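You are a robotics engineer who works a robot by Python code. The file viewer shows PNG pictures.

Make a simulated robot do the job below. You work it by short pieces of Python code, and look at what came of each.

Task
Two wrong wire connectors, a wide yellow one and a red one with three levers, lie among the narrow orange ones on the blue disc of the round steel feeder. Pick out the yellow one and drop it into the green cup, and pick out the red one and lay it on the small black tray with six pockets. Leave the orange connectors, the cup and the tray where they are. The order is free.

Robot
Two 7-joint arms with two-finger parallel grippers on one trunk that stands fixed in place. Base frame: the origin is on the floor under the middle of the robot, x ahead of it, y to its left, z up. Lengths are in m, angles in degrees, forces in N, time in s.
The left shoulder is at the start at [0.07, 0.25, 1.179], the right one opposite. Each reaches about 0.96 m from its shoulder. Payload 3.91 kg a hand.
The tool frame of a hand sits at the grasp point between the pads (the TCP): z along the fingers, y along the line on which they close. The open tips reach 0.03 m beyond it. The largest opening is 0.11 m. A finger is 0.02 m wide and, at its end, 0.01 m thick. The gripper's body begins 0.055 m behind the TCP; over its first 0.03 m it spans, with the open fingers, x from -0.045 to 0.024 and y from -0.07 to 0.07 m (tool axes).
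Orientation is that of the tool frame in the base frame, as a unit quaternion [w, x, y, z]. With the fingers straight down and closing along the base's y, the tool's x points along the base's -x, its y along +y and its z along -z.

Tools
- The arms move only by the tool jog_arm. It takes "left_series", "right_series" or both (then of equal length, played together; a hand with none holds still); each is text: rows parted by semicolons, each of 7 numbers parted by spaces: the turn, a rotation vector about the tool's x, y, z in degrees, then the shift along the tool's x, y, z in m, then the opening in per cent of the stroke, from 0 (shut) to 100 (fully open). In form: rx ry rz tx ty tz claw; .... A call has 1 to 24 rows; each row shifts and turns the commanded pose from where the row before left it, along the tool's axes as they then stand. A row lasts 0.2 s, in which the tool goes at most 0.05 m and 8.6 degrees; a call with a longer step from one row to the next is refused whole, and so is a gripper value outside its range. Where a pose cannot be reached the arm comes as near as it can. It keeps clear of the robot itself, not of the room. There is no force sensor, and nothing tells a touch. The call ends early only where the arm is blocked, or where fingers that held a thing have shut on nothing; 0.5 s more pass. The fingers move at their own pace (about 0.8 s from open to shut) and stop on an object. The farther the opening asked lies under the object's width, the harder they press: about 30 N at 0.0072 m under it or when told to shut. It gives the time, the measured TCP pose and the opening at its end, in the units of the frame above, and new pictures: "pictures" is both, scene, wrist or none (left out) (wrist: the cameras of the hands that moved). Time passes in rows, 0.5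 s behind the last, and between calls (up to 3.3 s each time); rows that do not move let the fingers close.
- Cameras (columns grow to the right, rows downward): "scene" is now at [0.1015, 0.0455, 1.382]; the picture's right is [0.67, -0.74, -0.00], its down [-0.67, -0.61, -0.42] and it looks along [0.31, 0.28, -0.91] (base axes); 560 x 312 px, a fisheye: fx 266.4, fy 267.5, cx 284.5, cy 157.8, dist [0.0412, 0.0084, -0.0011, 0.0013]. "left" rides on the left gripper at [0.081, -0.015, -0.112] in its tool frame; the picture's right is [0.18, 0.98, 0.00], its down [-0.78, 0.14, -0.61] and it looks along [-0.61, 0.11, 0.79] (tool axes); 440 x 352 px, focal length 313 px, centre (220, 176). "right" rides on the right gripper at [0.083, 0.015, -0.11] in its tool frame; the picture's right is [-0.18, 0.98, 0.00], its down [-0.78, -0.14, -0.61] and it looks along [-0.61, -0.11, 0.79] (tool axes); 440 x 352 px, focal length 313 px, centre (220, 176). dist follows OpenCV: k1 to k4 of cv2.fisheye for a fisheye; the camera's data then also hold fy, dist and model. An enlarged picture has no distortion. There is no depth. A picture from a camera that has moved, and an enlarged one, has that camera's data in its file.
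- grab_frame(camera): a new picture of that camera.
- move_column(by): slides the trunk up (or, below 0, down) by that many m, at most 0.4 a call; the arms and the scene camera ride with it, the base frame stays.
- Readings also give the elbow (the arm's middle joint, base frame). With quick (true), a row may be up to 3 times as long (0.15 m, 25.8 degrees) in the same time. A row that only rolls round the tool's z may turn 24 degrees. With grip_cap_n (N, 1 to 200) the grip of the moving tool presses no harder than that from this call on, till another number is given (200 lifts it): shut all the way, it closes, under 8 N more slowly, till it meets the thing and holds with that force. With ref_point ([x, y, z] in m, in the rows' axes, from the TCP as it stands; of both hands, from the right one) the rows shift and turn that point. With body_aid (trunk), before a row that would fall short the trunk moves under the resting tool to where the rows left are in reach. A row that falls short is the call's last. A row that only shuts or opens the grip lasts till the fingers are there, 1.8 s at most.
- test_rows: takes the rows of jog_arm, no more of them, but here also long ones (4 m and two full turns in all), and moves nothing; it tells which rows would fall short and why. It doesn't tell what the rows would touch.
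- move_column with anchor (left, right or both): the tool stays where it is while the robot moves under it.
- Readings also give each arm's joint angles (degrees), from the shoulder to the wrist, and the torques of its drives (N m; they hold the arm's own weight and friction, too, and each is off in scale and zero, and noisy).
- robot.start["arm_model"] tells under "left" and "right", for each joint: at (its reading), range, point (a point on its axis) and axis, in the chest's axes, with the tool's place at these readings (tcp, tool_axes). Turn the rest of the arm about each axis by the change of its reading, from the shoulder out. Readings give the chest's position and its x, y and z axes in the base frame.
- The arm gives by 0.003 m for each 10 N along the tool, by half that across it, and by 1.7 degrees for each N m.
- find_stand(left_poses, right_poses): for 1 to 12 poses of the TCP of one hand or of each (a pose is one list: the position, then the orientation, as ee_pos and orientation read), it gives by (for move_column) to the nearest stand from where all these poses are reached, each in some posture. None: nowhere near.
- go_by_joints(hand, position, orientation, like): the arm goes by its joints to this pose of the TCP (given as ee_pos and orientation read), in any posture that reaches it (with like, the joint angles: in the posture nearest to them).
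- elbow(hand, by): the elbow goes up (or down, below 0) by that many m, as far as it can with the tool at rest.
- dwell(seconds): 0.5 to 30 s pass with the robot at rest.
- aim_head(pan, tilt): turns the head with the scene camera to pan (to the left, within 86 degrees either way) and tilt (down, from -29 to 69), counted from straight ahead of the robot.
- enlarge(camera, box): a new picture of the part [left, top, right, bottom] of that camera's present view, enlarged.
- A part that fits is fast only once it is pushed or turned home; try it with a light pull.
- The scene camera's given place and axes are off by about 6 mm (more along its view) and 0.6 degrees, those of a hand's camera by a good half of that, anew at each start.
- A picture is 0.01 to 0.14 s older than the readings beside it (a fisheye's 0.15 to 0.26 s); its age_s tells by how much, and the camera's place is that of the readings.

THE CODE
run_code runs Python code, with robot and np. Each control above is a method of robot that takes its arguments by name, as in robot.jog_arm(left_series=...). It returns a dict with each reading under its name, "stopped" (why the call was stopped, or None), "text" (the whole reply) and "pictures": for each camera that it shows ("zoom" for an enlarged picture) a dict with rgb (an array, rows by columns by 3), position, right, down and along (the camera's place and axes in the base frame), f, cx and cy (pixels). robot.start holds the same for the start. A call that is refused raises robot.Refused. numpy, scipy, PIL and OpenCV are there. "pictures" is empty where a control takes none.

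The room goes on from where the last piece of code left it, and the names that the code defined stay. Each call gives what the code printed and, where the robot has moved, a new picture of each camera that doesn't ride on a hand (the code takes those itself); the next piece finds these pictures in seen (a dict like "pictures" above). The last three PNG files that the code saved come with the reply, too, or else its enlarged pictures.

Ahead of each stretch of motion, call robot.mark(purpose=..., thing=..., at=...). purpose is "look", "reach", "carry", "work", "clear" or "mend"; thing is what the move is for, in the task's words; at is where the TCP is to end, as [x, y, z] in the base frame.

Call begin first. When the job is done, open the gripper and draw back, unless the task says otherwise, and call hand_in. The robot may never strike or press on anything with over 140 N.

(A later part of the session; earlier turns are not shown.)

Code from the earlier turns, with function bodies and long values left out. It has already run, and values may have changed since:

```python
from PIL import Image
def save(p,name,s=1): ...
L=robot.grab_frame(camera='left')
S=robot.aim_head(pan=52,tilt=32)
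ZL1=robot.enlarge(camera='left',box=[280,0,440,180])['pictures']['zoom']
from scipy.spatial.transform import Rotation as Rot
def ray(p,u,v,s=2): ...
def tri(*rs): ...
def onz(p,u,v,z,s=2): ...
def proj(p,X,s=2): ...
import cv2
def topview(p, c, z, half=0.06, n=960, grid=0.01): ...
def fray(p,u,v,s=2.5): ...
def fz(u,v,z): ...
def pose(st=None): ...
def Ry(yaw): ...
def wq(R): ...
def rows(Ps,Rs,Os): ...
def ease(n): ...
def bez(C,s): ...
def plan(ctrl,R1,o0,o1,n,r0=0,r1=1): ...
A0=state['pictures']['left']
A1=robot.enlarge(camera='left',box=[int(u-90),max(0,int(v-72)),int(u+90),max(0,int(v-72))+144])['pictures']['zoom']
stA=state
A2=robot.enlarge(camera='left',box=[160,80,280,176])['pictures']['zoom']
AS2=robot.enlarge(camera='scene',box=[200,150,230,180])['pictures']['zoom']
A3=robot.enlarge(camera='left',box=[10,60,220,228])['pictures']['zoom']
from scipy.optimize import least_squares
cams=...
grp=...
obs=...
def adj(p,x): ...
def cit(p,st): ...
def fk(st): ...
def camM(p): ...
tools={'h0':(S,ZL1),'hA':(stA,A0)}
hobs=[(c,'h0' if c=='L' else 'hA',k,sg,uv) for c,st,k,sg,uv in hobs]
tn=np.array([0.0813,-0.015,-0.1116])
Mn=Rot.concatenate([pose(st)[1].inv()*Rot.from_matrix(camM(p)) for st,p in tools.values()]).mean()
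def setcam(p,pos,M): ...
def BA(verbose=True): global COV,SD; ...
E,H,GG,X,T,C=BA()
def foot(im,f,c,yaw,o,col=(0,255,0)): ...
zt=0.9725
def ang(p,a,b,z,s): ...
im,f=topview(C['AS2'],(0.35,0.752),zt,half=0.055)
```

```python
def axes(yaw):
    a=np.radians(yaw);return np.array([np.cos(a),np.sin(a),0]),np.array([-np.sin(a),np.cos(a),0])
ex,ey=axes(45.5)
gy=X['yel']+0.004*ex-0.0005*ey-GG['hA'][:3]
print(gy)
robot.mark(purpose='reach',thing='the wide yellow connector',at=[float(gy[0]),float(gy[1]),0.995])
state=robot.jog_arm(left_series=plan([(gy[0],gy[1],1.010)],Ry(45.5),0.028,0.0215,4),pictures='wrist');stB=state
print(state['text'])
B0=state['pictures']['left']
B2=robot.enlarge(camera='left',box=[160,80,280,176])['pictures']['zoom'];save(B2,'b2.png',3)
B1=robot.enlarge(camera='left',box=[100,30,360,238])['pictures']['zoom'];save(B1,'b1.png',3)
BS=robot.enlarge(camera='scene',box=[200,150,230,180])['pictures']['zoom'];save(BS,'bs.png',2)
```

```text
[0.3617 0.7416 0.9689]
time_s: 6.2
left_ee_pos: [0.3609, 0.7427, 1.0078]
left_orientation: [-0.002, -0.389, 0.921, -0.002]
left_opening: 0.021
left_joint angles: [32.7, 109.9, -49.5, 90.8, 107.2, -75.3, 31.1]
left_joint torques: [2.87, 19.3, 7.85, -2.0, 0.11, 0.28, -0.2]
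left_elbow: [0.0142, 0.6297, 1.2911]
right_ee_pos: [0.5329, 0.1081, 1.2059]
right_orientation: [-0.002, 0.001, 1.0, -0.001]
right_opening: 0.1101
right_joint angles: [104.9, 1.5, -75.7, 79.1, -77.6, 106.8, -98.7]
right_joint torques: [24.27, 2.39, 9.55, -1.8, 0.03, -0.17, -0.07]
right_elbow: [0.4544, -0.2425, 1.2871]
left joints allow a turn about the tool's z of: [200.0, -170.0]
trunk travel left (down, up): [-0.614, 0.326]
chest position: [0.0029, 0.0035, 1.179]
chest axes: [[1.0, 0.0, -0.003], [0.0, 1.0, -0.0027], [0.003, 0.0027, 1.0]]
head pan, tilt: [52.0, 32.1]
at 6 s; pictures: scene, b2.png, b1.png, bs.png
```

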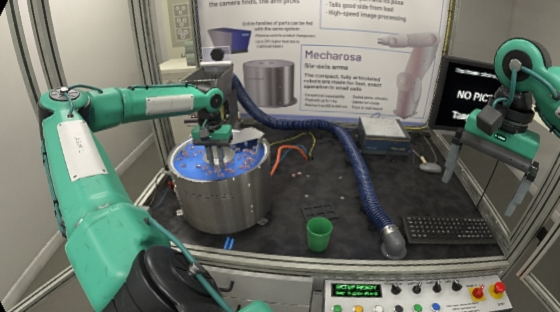

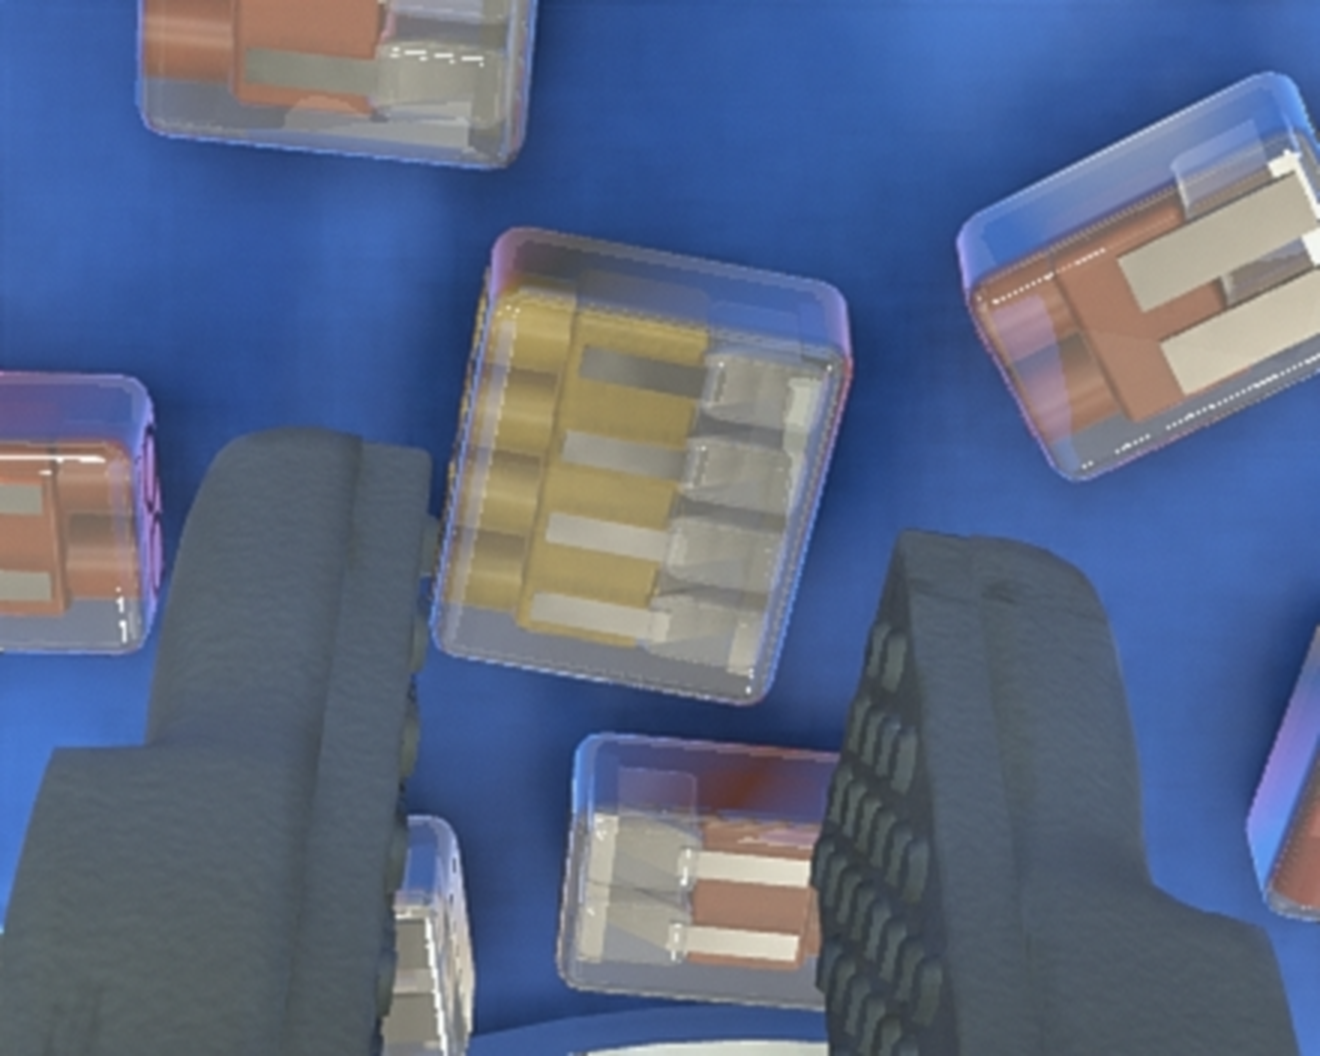

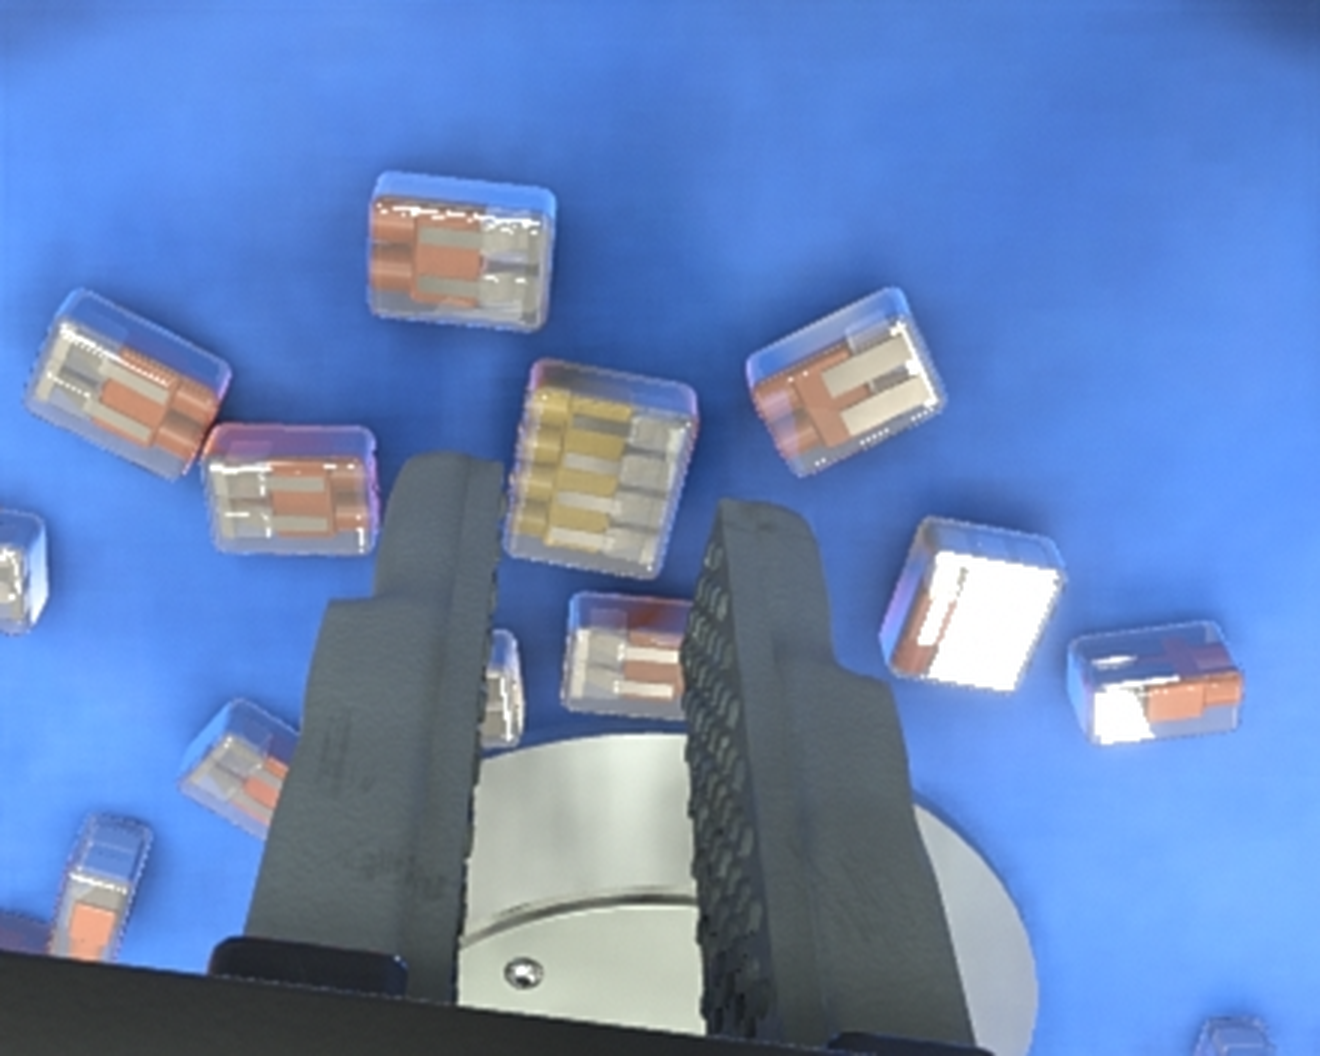

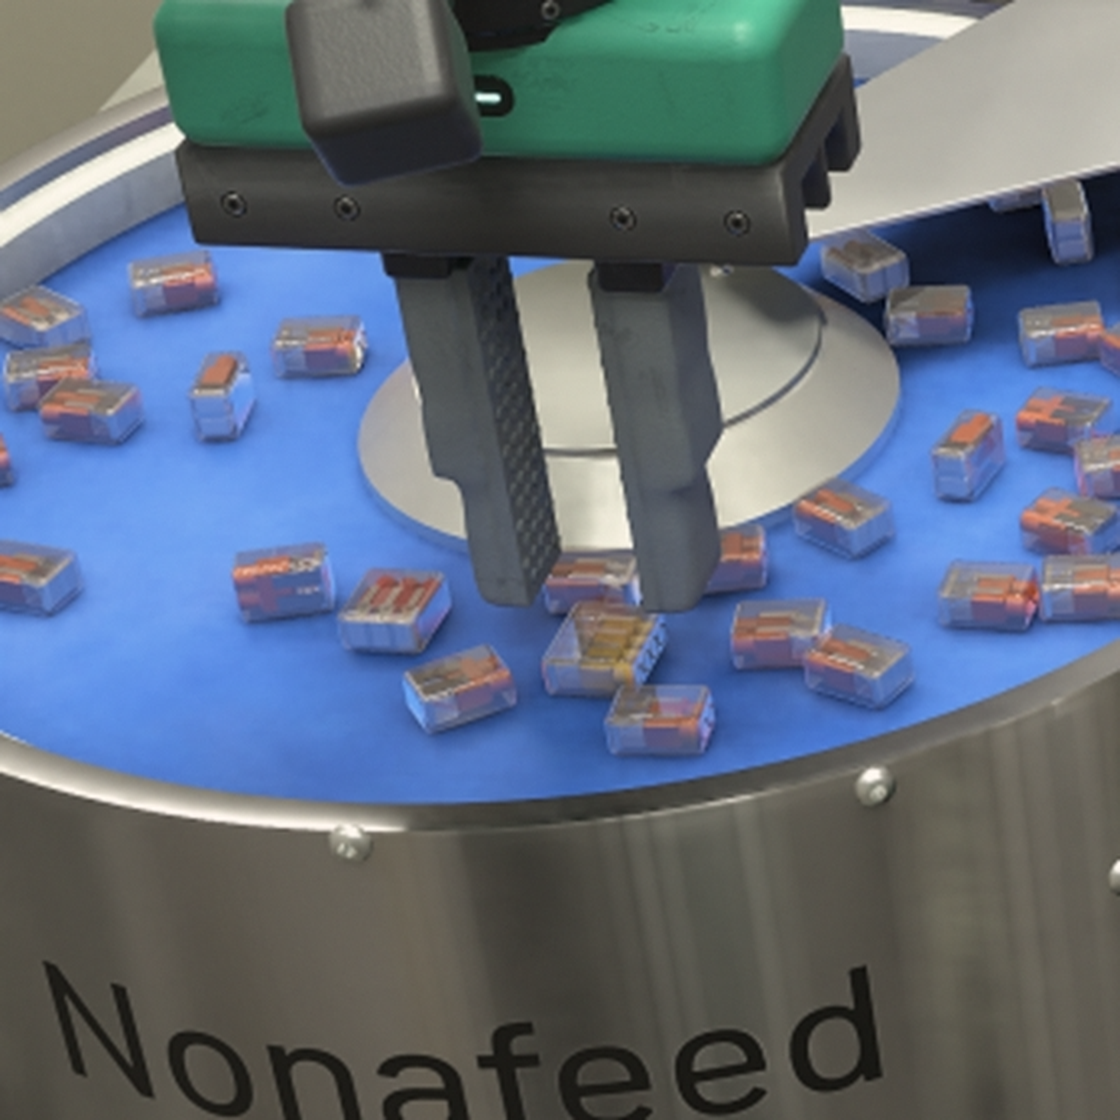

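```python
cams.update(B1=(B1,3,'h'),B2=(B2,3,'h'),BS=(setcam(BS,AS2['position'],camM(AS2)),2,'s'));grp.update(B1='hB',B2='hB',BS='sA');tools['hB']=(stB,B0)
for n,uv in dict(c1=(129,384),c9=(292,489),c10=(461,251),c12=(846,382),red=(973,604),c13=(1156,683),hub=(523,973)).items():obs[n]['B1']=uv
obs['yel']['B2']=(641,466)
hobs+=[('B2','hB','tip',-1,(430,451)),('B2','hB','tip',1,(902,529)),('BS','hB','tip',-1,(646,611)),('BS','hB','tip',1,(531,605)),
('BS','hB','so',-1,(737,222)),('BS','hB','si',-1,(622,217)),('BS','hB','si',1,(346,208)),('BS','hB','so',1,(233,204))]
E,H,GG,X,T,C=BA()
print(E,H,GG['hB'])
P,Q=T['hB'];print(P)
for n in ['yel','c9','c11','c12','red']:print(n,X[n],Q.inv().apply(X[n]-P))
zt=X['yel'][2]+0.0045
im,f=topview(C['A1'],(0.35,0.752),zt,half=0.055);foot(im,f,P+Q.apply([0,0,0.04]),45.7,0.021);Image.fromarray(im).save('t.png')
# yellow's top corners in tool frame
for uv in [(432,650),(765,708),(490,290),(850,345)]:print(Q.inv().apply(onz(C['B2'],*uv,zt,3)-P))
# height of connector from scene view
b=onz(C['AS2'],580,697,zt-0.009);print(proj(C['AS2'],b+[0,0,0.009]))
```

```text
cost 76.29183615424341 137
c1 B1 [ 3.0904 -0.6109]
c9 AS2 [ 3.0226 -2.3973]
AS2 tip -1 [-2.1139 -2.3424]
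AS2 tip 1 [-0.2898 -2.2237]
BS tip -1 [-3.0712  3.6043]
BS tip 1 [-3.0665  4.1836]
BS si -1 [0.2541 2.6029]
{'h': array([ 0.0006, -0.0024, -0.0059, -0.0037,  0.0048, -0.0024]), 's': array([-0.0042, -0.0009,  0.0003,  0.0058,  0.0007,  0.0115])} [ 0.0212  0.0462  0.0254 -0.0638  0.0083  0.0009  0.03  ] [-0.      0.      0.0004  0.0014  0.0042 -0.0002]
[0.3609 0.7427 1.0082]
yel [0.3589 0.74   0.9663] [ 0.0029 -0.0003  0.042 ]
c9 [0.3887 0.7231 0.9663] [-0.0057 -0.0335  0.0421]
c11 [0.369  0.7639 0.9655] [-0.0213  0.0091  0.0425]
c12 [0.3315 0.7463 0.9653] [0.0175 0.0237 0.043 ]
red [0.3326 0.7793 0.9656] [-0.0069  0.0459  0.0424]
[-0.0071 -0.0094  0.0375]
[-0.0074  0.0082  0.0374]
[ 0.0132 -0.0095  0.0376]
[0.0136 0.0081 0.0376]
[573.0656 658.8541]
at 6 s; pictures: t.png
```

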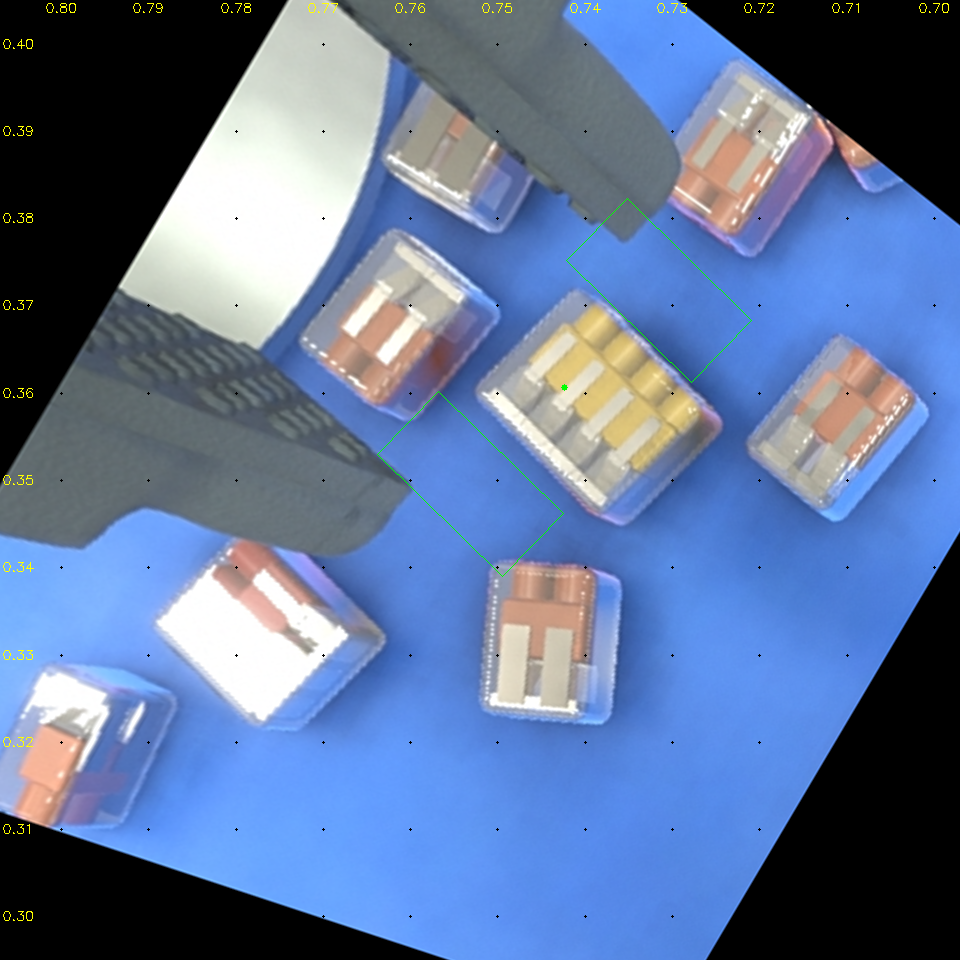

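```python
def rel(d,n,o,rv=(0,0,0)):
    w=np.diff(np.r_[0,ease(n)])
    return '; '.join(' '.join('%.5f'%x for x in [*(np.array(rv)*k),*(np.array(d)*k),o/0.11*100]) for k in w)
robot.mark(purpose='reach',thing='the wide yellow connector',at=[0.362,0.743,0.9935])
state=robot.jog_arm(left_series='0 0 0 -0.0007 -0.0005 0.004 19.545; 0 0 0 -0.0003 -0.0002 0.007 19.545; 0 0 0 0 0 0.0035 19.545');stC=state
print(state['text'])
C2=robot.enlarge(camera='left',box=[160,80,280,176])['pictures']['zoom'];save(C2,'c2.png',3)
CS=robot.enlarge(camera='scene',box=[200,150,230,180])['pictures']['zoom'];save(CS,'cs.png',2)
```

```text
time_s: 7.1
left_ee_pos: [0.3631, 0.7428, 0.9924]
left_orientation: [-0.002, -0.389, 0.921, -0.002]
left_opening: 0.021
left_joint angles: [32.4, 109.1, -50.5, 90.9, 106.6, -73.7, 31.4]
left_joint torques: [3.62, 20.26, 7.72, -1.71, 0.11, 0.38, -0.08]
left_elbow: [0.022, 0.6346, 1.2835]
right_ee_pos: [0.5329, 0.1081, 1.206]
right_orientation: [-0.002, 0.001, 1.0, -0.001]
right_opening: 0.1101
right_joint angles: [104.9, 1.5, -75.7, 79.1, -77.6, 106.8, -98.7]
right_joint torques: [25.02, 3.15, 9.87, -1.75, 0.17, -0.06, -0.09]
right_elbow: [0.4544, -0.2425, 1.2871]
left joints allow a turn about the tool's z of: [200.0, -170.0]
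trunk travel left (down, up): [-0.614, 0.326]
chest position: [0.003, 0.0034, 1.179]
chest axes: [[1.0, 0.0, -0.003], [0.0, 1.0, -0.0027], [0.003, 0.0027, 1.0]]
head pan, tilt: [52.0, 32.1]
at 7 s; pictures: scene, c2.png, cs.png
```

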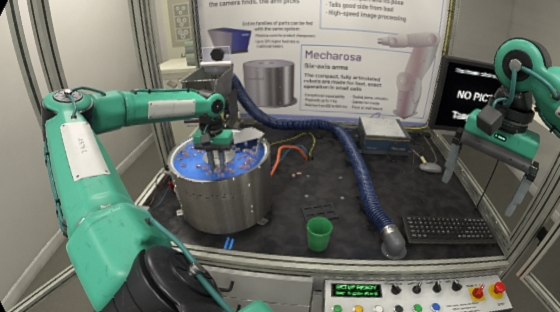

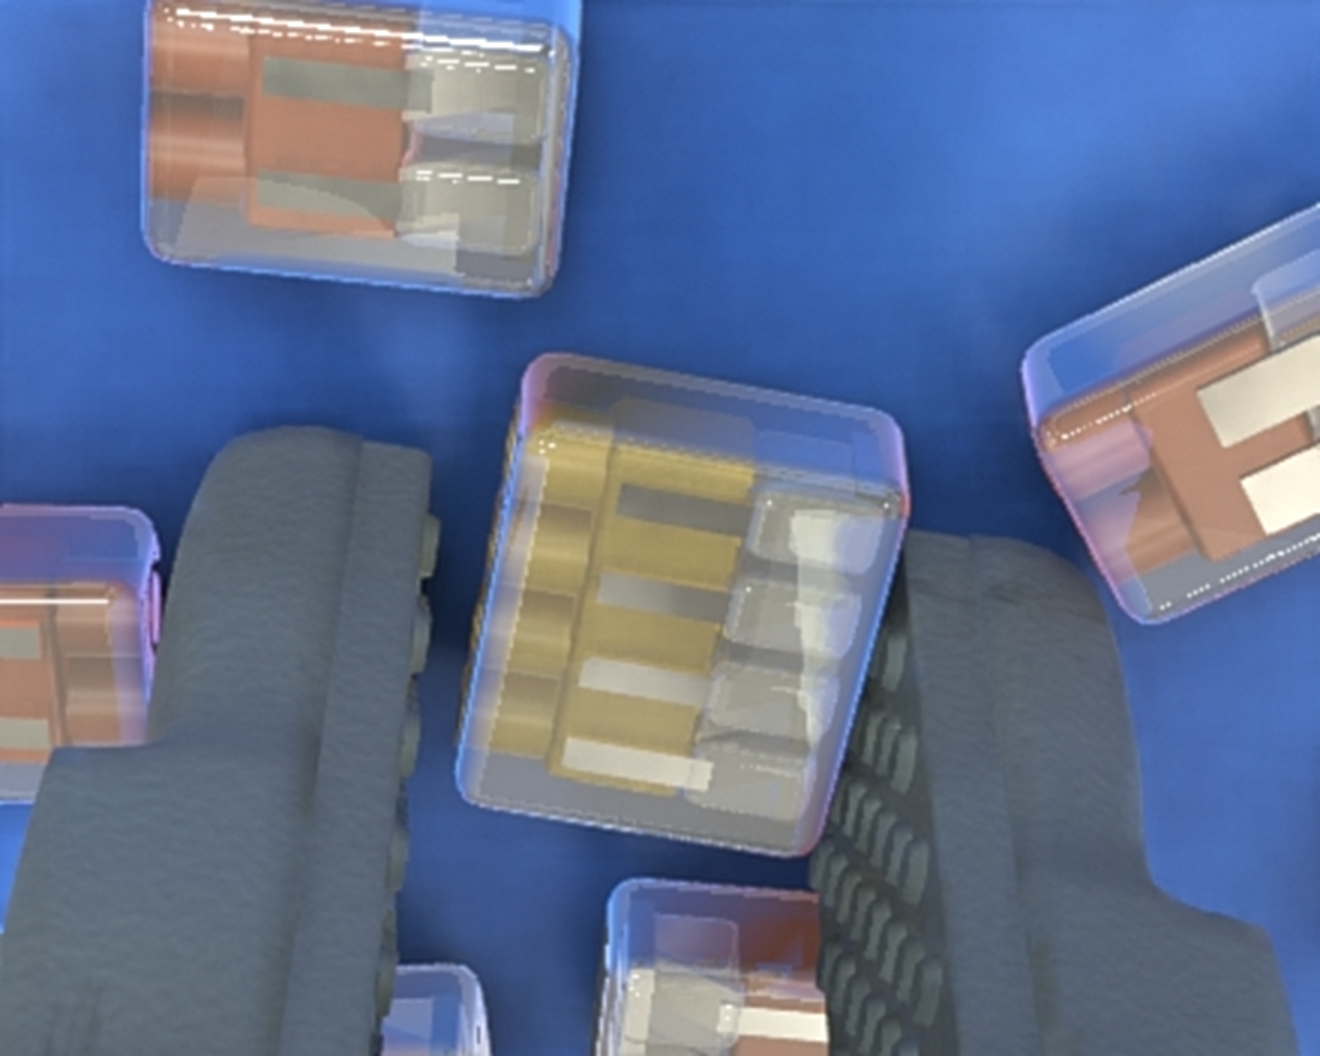

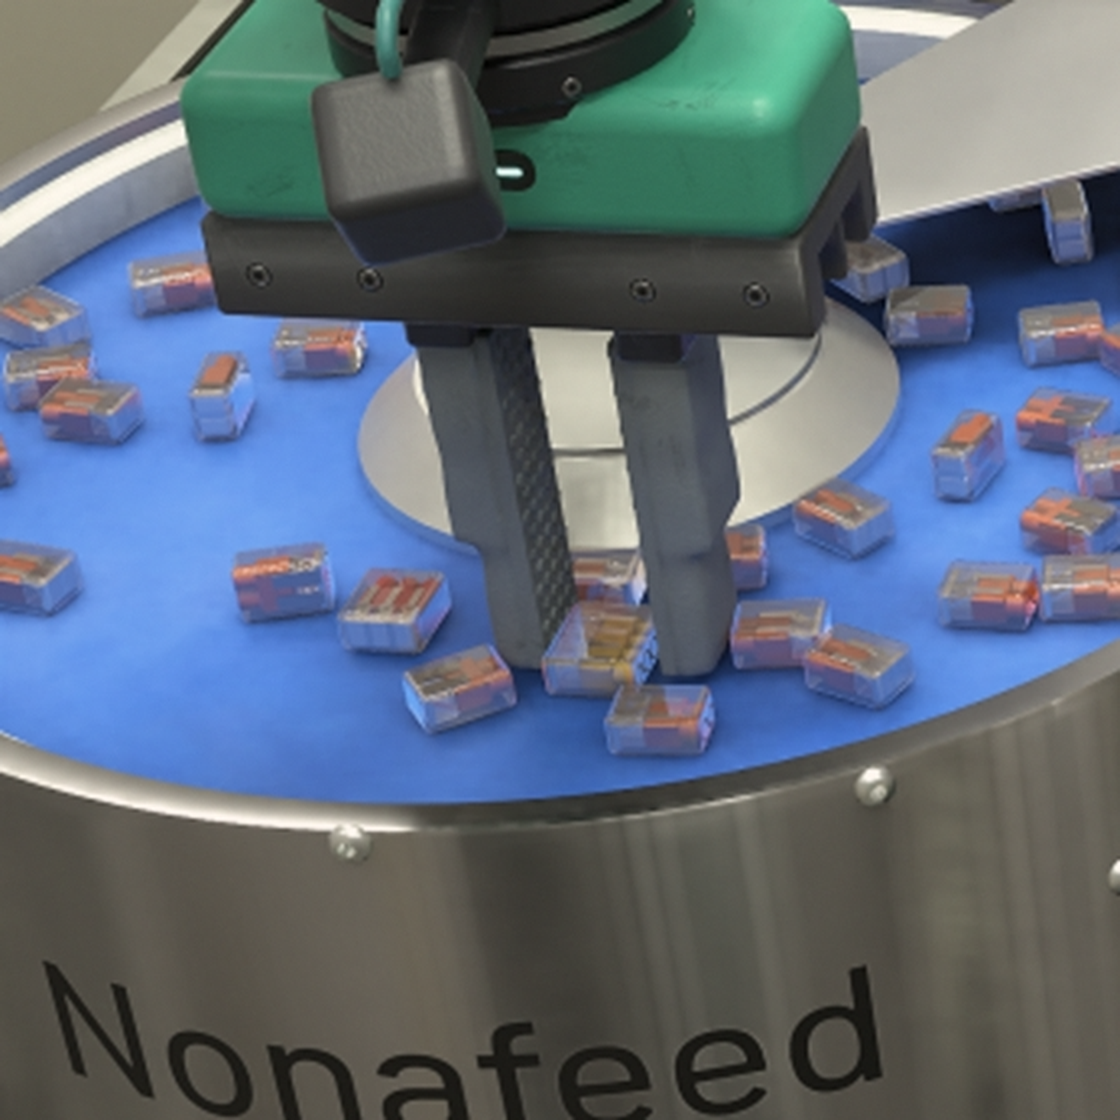

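```python
state=robot.jog_arm(left_series='0 0 0 0 0 0 0',grip_cap_n=15)
print(state['text'])
D2=robot.enlarge(camera='left',box=[160,80,280,176])['pictures']['zoom'];save(D2,'d2.png',2)
print(X['cup'],X['s1'],X['NL'])
zc=X['cup'][2]
pts=np.array([onz(C['ZL2'],*uv,zc) for uv in [(171,180),(371,190),(258,84),(282,287)]]);print(pts,np.linalg.norm(pts[:,:2]-X['cup'][:2],axis=1))
```

```text
time_s: 7.7
left_ee_pos: [0.3634, 0.7432, 0.9923]
left_orientation: [-0.003, -0.39, 0.921, -0.002]
left_opening: 0.0173
left_joint angles: [32.3, 108.9, -50.3, 90.6, 106.5, -74.0, 31.4]
left_joint torques: [3.51, 18.89, 8.11, -2.27, -0.02, 0.36, -0.12]
left_elbow: [0.021, 0.6334, 1.2808]
right_ee_pos: [0.5328, 0.1078, 1.206]
right_orientation: [-0.002, 0.001, 1.0, -0.001]
right_opening: 0.1101
right_joint angles: [104.9, 1.5, -75.7, 79.1, -77.7, 106.8, -98.7]
right_joint torques: [23.71, 1.77, 9.36, -2.66, 0.05, -0.17, -0.01]
right_elbow: [0.4544, -0.2425, 1.2871]
left joints allow a turn about the tool's z of: [200.0, -170.0]
trunk travel left (down, up): [-0.614, 0.326]
chest position: [0.0028, 0.0032, 1.179]
chest axes: [[1.0, 0.0, -0.0029], [0.0, 1.0, -0.0025], [0.0029, 0.0025, 1.0]]
head pan, tilt: [52.0, 32.1]
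[0.5316 0.4527 0.8416] [0.6652 0.6543 0.7587] [0.5635 0.5451 0.7672]
[[0.5365 0.4149 0.8416]
 [0.526  0.491  0.8416]
 [0.4959 0.4446 0.8416]
 [0.5707 0.4611 0.8416]] [0.0381 0.0387 0.0365 0.04  ]
at 8 s; pictures: scene, d2.png
```

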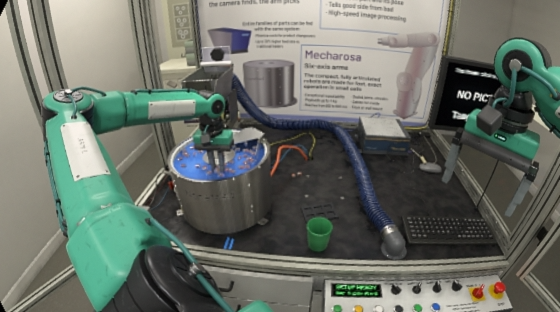

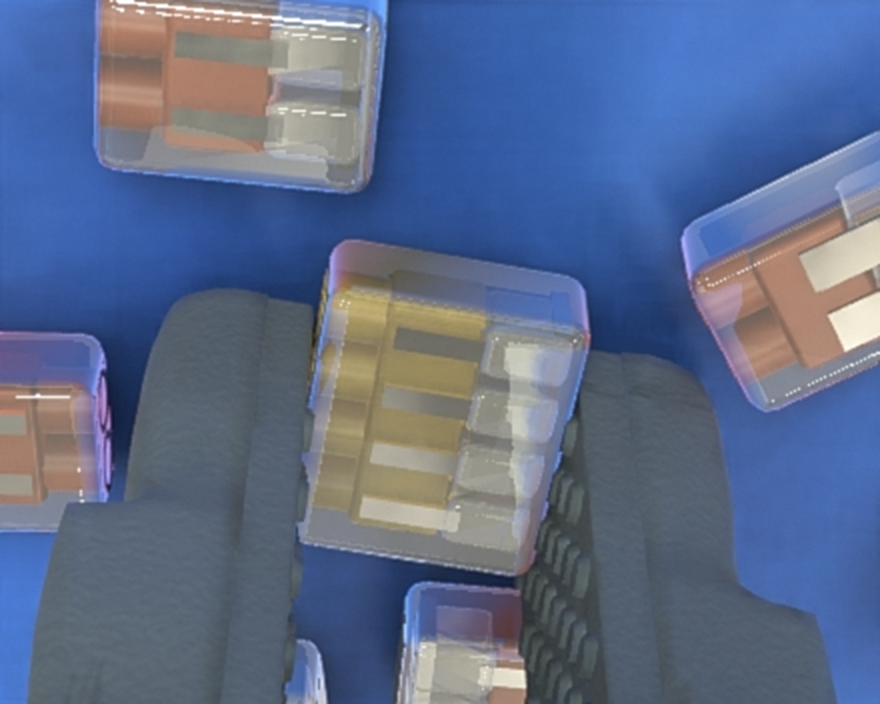

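```python
p,_=pose()
cup=np.array([0.5335,0.453,0.865])
ctrl=[p+[0,0,0.07],p+[0,0,0.12],(0.47,0.56,1.09),(cup[0],cup[1],1.04),(cup[0],cup[1],0.95),cup]
Ps=bez([p]+ctrl,ease(20));print(np.c_[Ps,np.linalg.norm(Ps[:,:2]-[0.40,0.815],axis=1)])
ser=plan(ctrl,Ry(5),0,0,20,0.1,0.9)
t=robot.test_rows(left_series=ser)['text'];print(t)
if 'every row' in t:
    robot.mark(purpose='carry',thing='the wide yellow connector to the green cup',at=cup.tolist())
    state=robot.jog_arm(left_series=ser,pictures='wrist');stE=state;print(state['text'])
    E0=state['pictures']['left'];save(E0,'e0.png',3)
    ES=robot.enlarge(camera='scene',box=[280,180,360,260])['pictures']['zoom'];save(ES,'es.png',2)
```

```text
[[0.3634 0.7432 0.9955 0.0806]
 [0.3635 0.7431 1.0048 0.0807]
 [0.3641 0.7421 1.0202 0.0813]
 [0.3671 0.7368 1.0402 0.0848]
 [0.3759 0.7217 1.0592 0.0963]
 [0.3901 0.6974 1.0708 0.118 ]
 [0.4072 0.6681 1.0751 0.1471]
 [0.426  0.6361 1.0737 0.1808]
 [0.4455 0.6028 1.0675 0.217 ]
 [0.465  0.5695 1.0567 0.254 ]
 [0.4837 0.5376 1.0413 0.2897]
 [0.5006 0.5088 1.021  0.3223]
 [0.5145 0.4851 0.9961 0.3492]
 [0.5244 0.4684 0.968  0.3682]
 [0.53   0.4589 0.9395 0.3791]
 [0.5325 0.4547 0.9139 0.3839]
 [0.5333 0.4533 0.8929 0.3855]
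 [0.5335 0.453  0.8775 0.3858]
 [0.5335 0.453  0.8682 0.3858]
 [0.5335 0.453  0.865  0.3858]]
every row is in reach
time_s: 12.0
left_ee_pos: [0.5326, 0.4531, 0.864]
left_orientation: [-0.002, -0.042, 0.999, 0.003]
left_opening: 0.0171
left_joint angles: [36.3, 64.0, -39.4, 102.2, 69.2, -94.4, 32.4]
left_joint torques: [14.24, 12.67, 7.63, 3.07, 0.06, 0.12, -0.07]
left_elbow: [0.194, 0.6026, 1.0358]
right_ee_pos: [0.5331, 0.1079, 1.2059]
right_orientation: [-0.002, 0.001, 1.0, -0.001]
right_opening: 0.1101
right_joint angles: [105.0, 1.4, -75.6, 79.1, -77.6, 106.9, -98.6]
right_joint torques: [24.04, 2.07, 9.69, -1.83, -0.03, -0.16, -0.04]
right_elbow: [0.4558, -0.2384, 1.2862]
left joints allow a turn about the tool's z of: [200.0, -150.0]
trunk travel left (down, up): [-0.614, 0.326]
chest position: [0.0044, 0.002, 1.1791]
chest axes: [[1.0, 0.0, -0.0037], [0.0, 1.0, -0.002], [0.0037, 0.002, 1.0]]
head pan, tilt: [52.0, 32.1]
at 12 s; pictures: scene, e0.png, es.png
```

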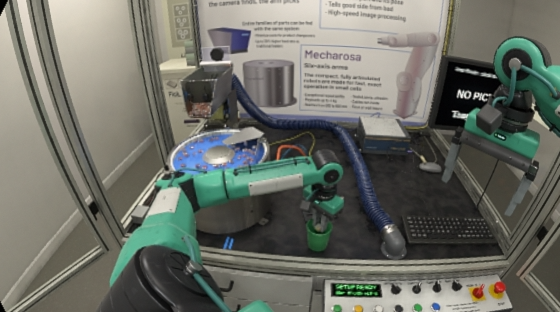

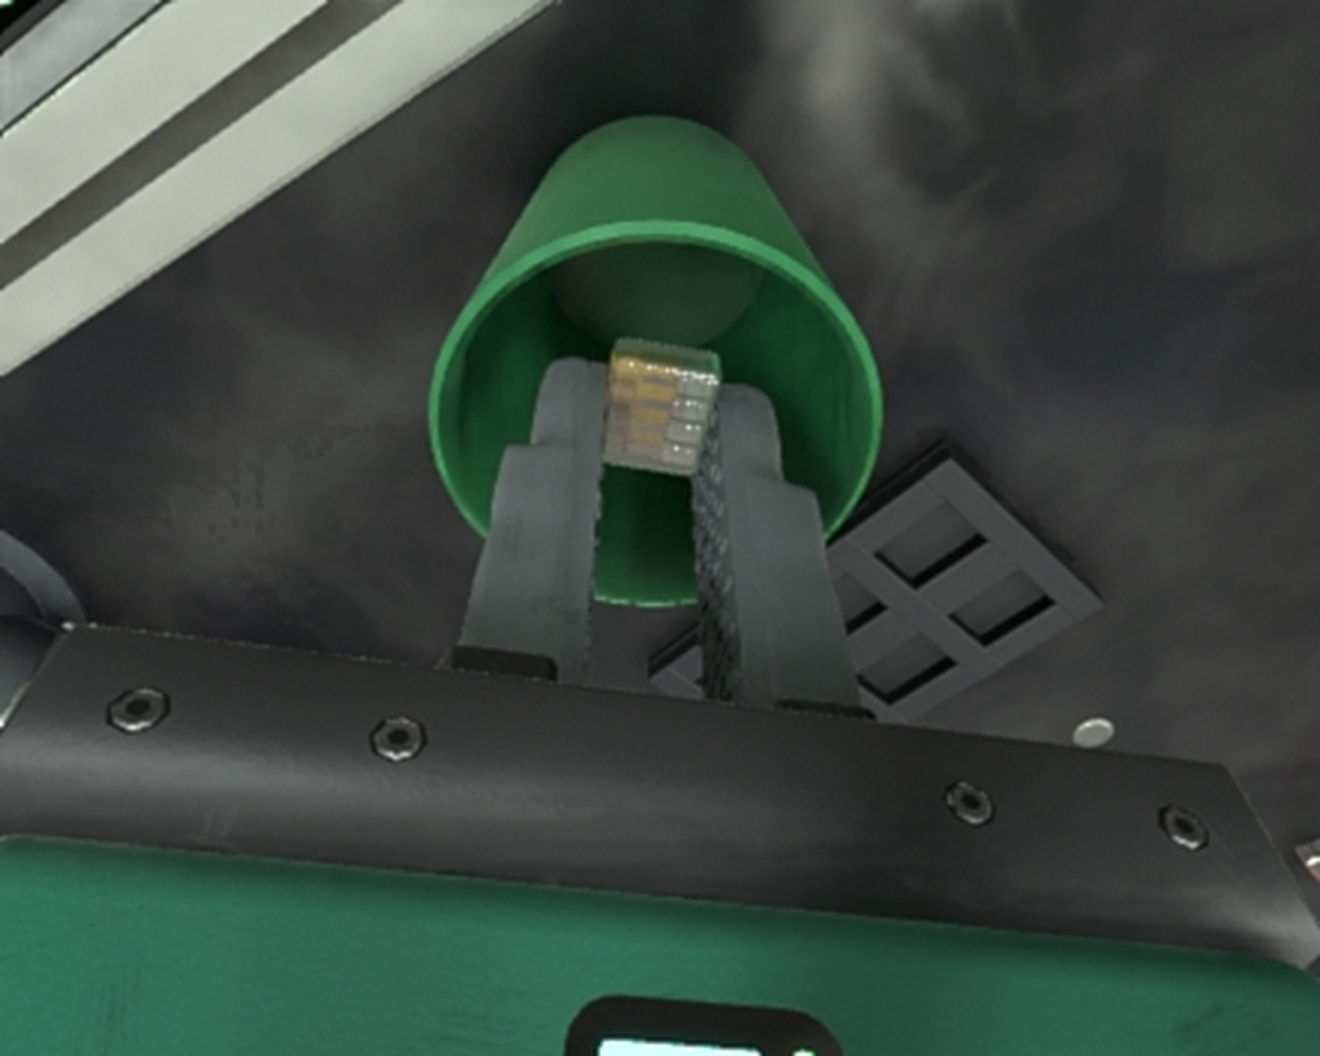

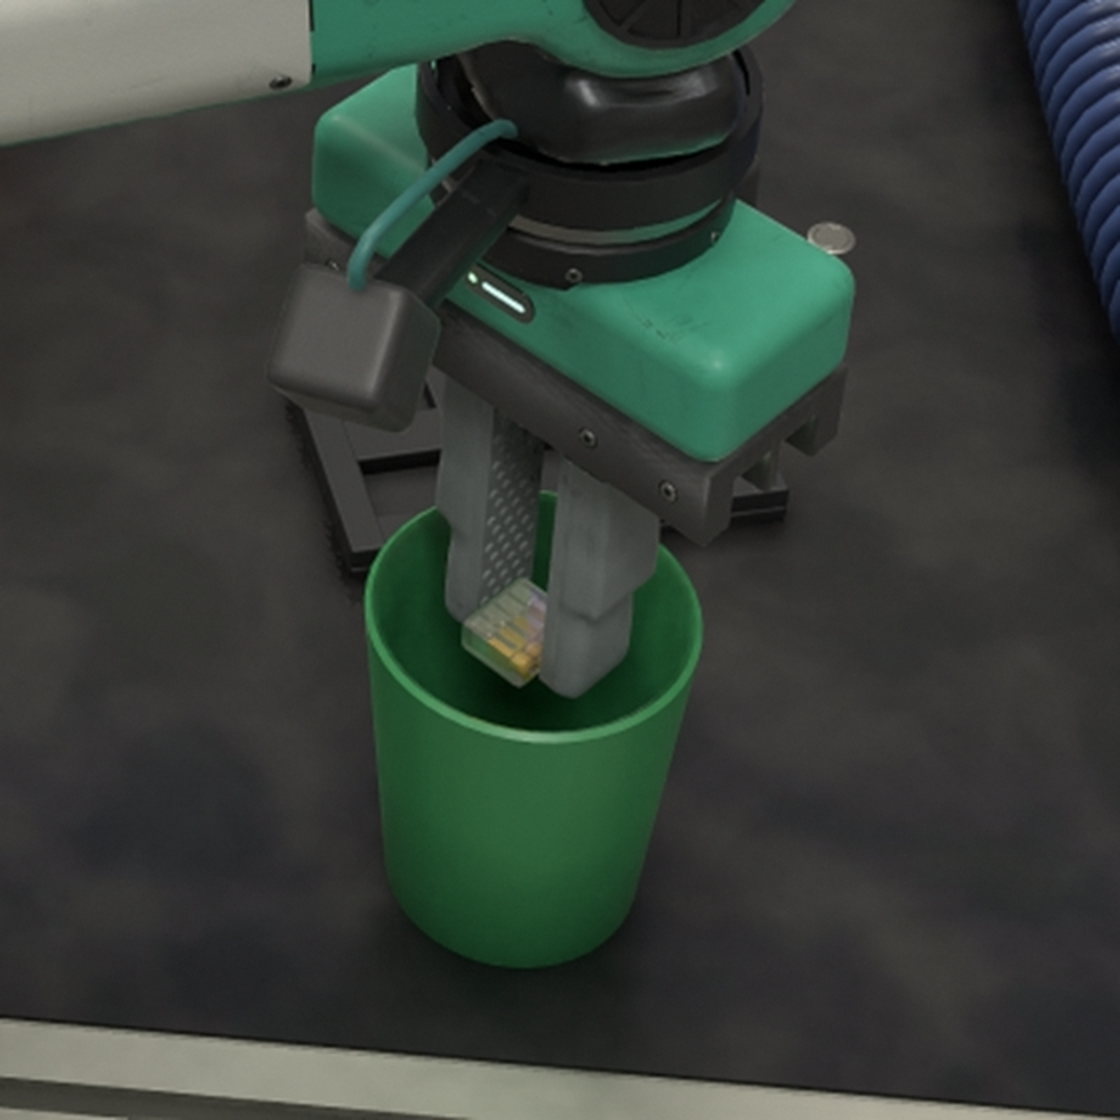

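```python
E1=robot.enlarge(camera='left',box=[210,120,390,264])['pictures']['zoom'];save(E1,'e1.png',3)
robot.mark(purpose='clear',thing='the wide yellow connector in the green cup',at=cup.tolist())
state=robot.jog_arm(left_series='0 0 0 0 0 0 23.6');print(state['text'])
E2=robot.enlarge(camera='left',box=[130,40,310,184])['pictures']['zoom'];save(E2,'e2.png',2)
FS=robot.enlarge(camera='scene',box=[165,60,275,180])['pictures']['zoom'];save(FS,'fs.png',2)
```

```text
time_s: 12.7
left_ee_pos: [0.5332, 0.4532, 0.8634]
left_orientation: [-0.003, -0.042, 0.999, 0.003]
left_opening: 0.0264
left_joint angles: [36.3, 64.1, -39.4, 102.3, 69.3, -94.4, 32.4]
left_joint torques: [13.87, 12.45, 8.21, 3.08, 0.09, 0.26, -0.04]
left_elbow: [0.194, 0.6026, 1.0358]
right_ee_pos: [0.5331, 0.1079, 1.2059]
right_orientation: [-0.002, 0.001, 1.0, -0.001]
right_opening: 0.1101
right_joint angles: [105.0, 1.4, -75.6, 79.1, -77.6, 106.9, -98.6]
right_joint torques: [23.96, 3.06, 9.61, -2.31, 0.02, -0.14, 0.0]
right_elbow: [0.4558, -0.2384, 1.2862]
left joints allow a turn about the tool's z of: [200.0, -150.0]
trunk travel left (down, up): [-0.614, 0.326]
chest position: [0.0044, 0.002, 1.1791]
chest axes: [[1.0, 0.0, -0.0038], [0.0, 1.0, -0.002], [0.0038, 0.002, 1.0]]
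head pan, tilt: [52.0, 32.1]
at 13 s; pictures: scene, e1.png, e2.png, fs.png
```

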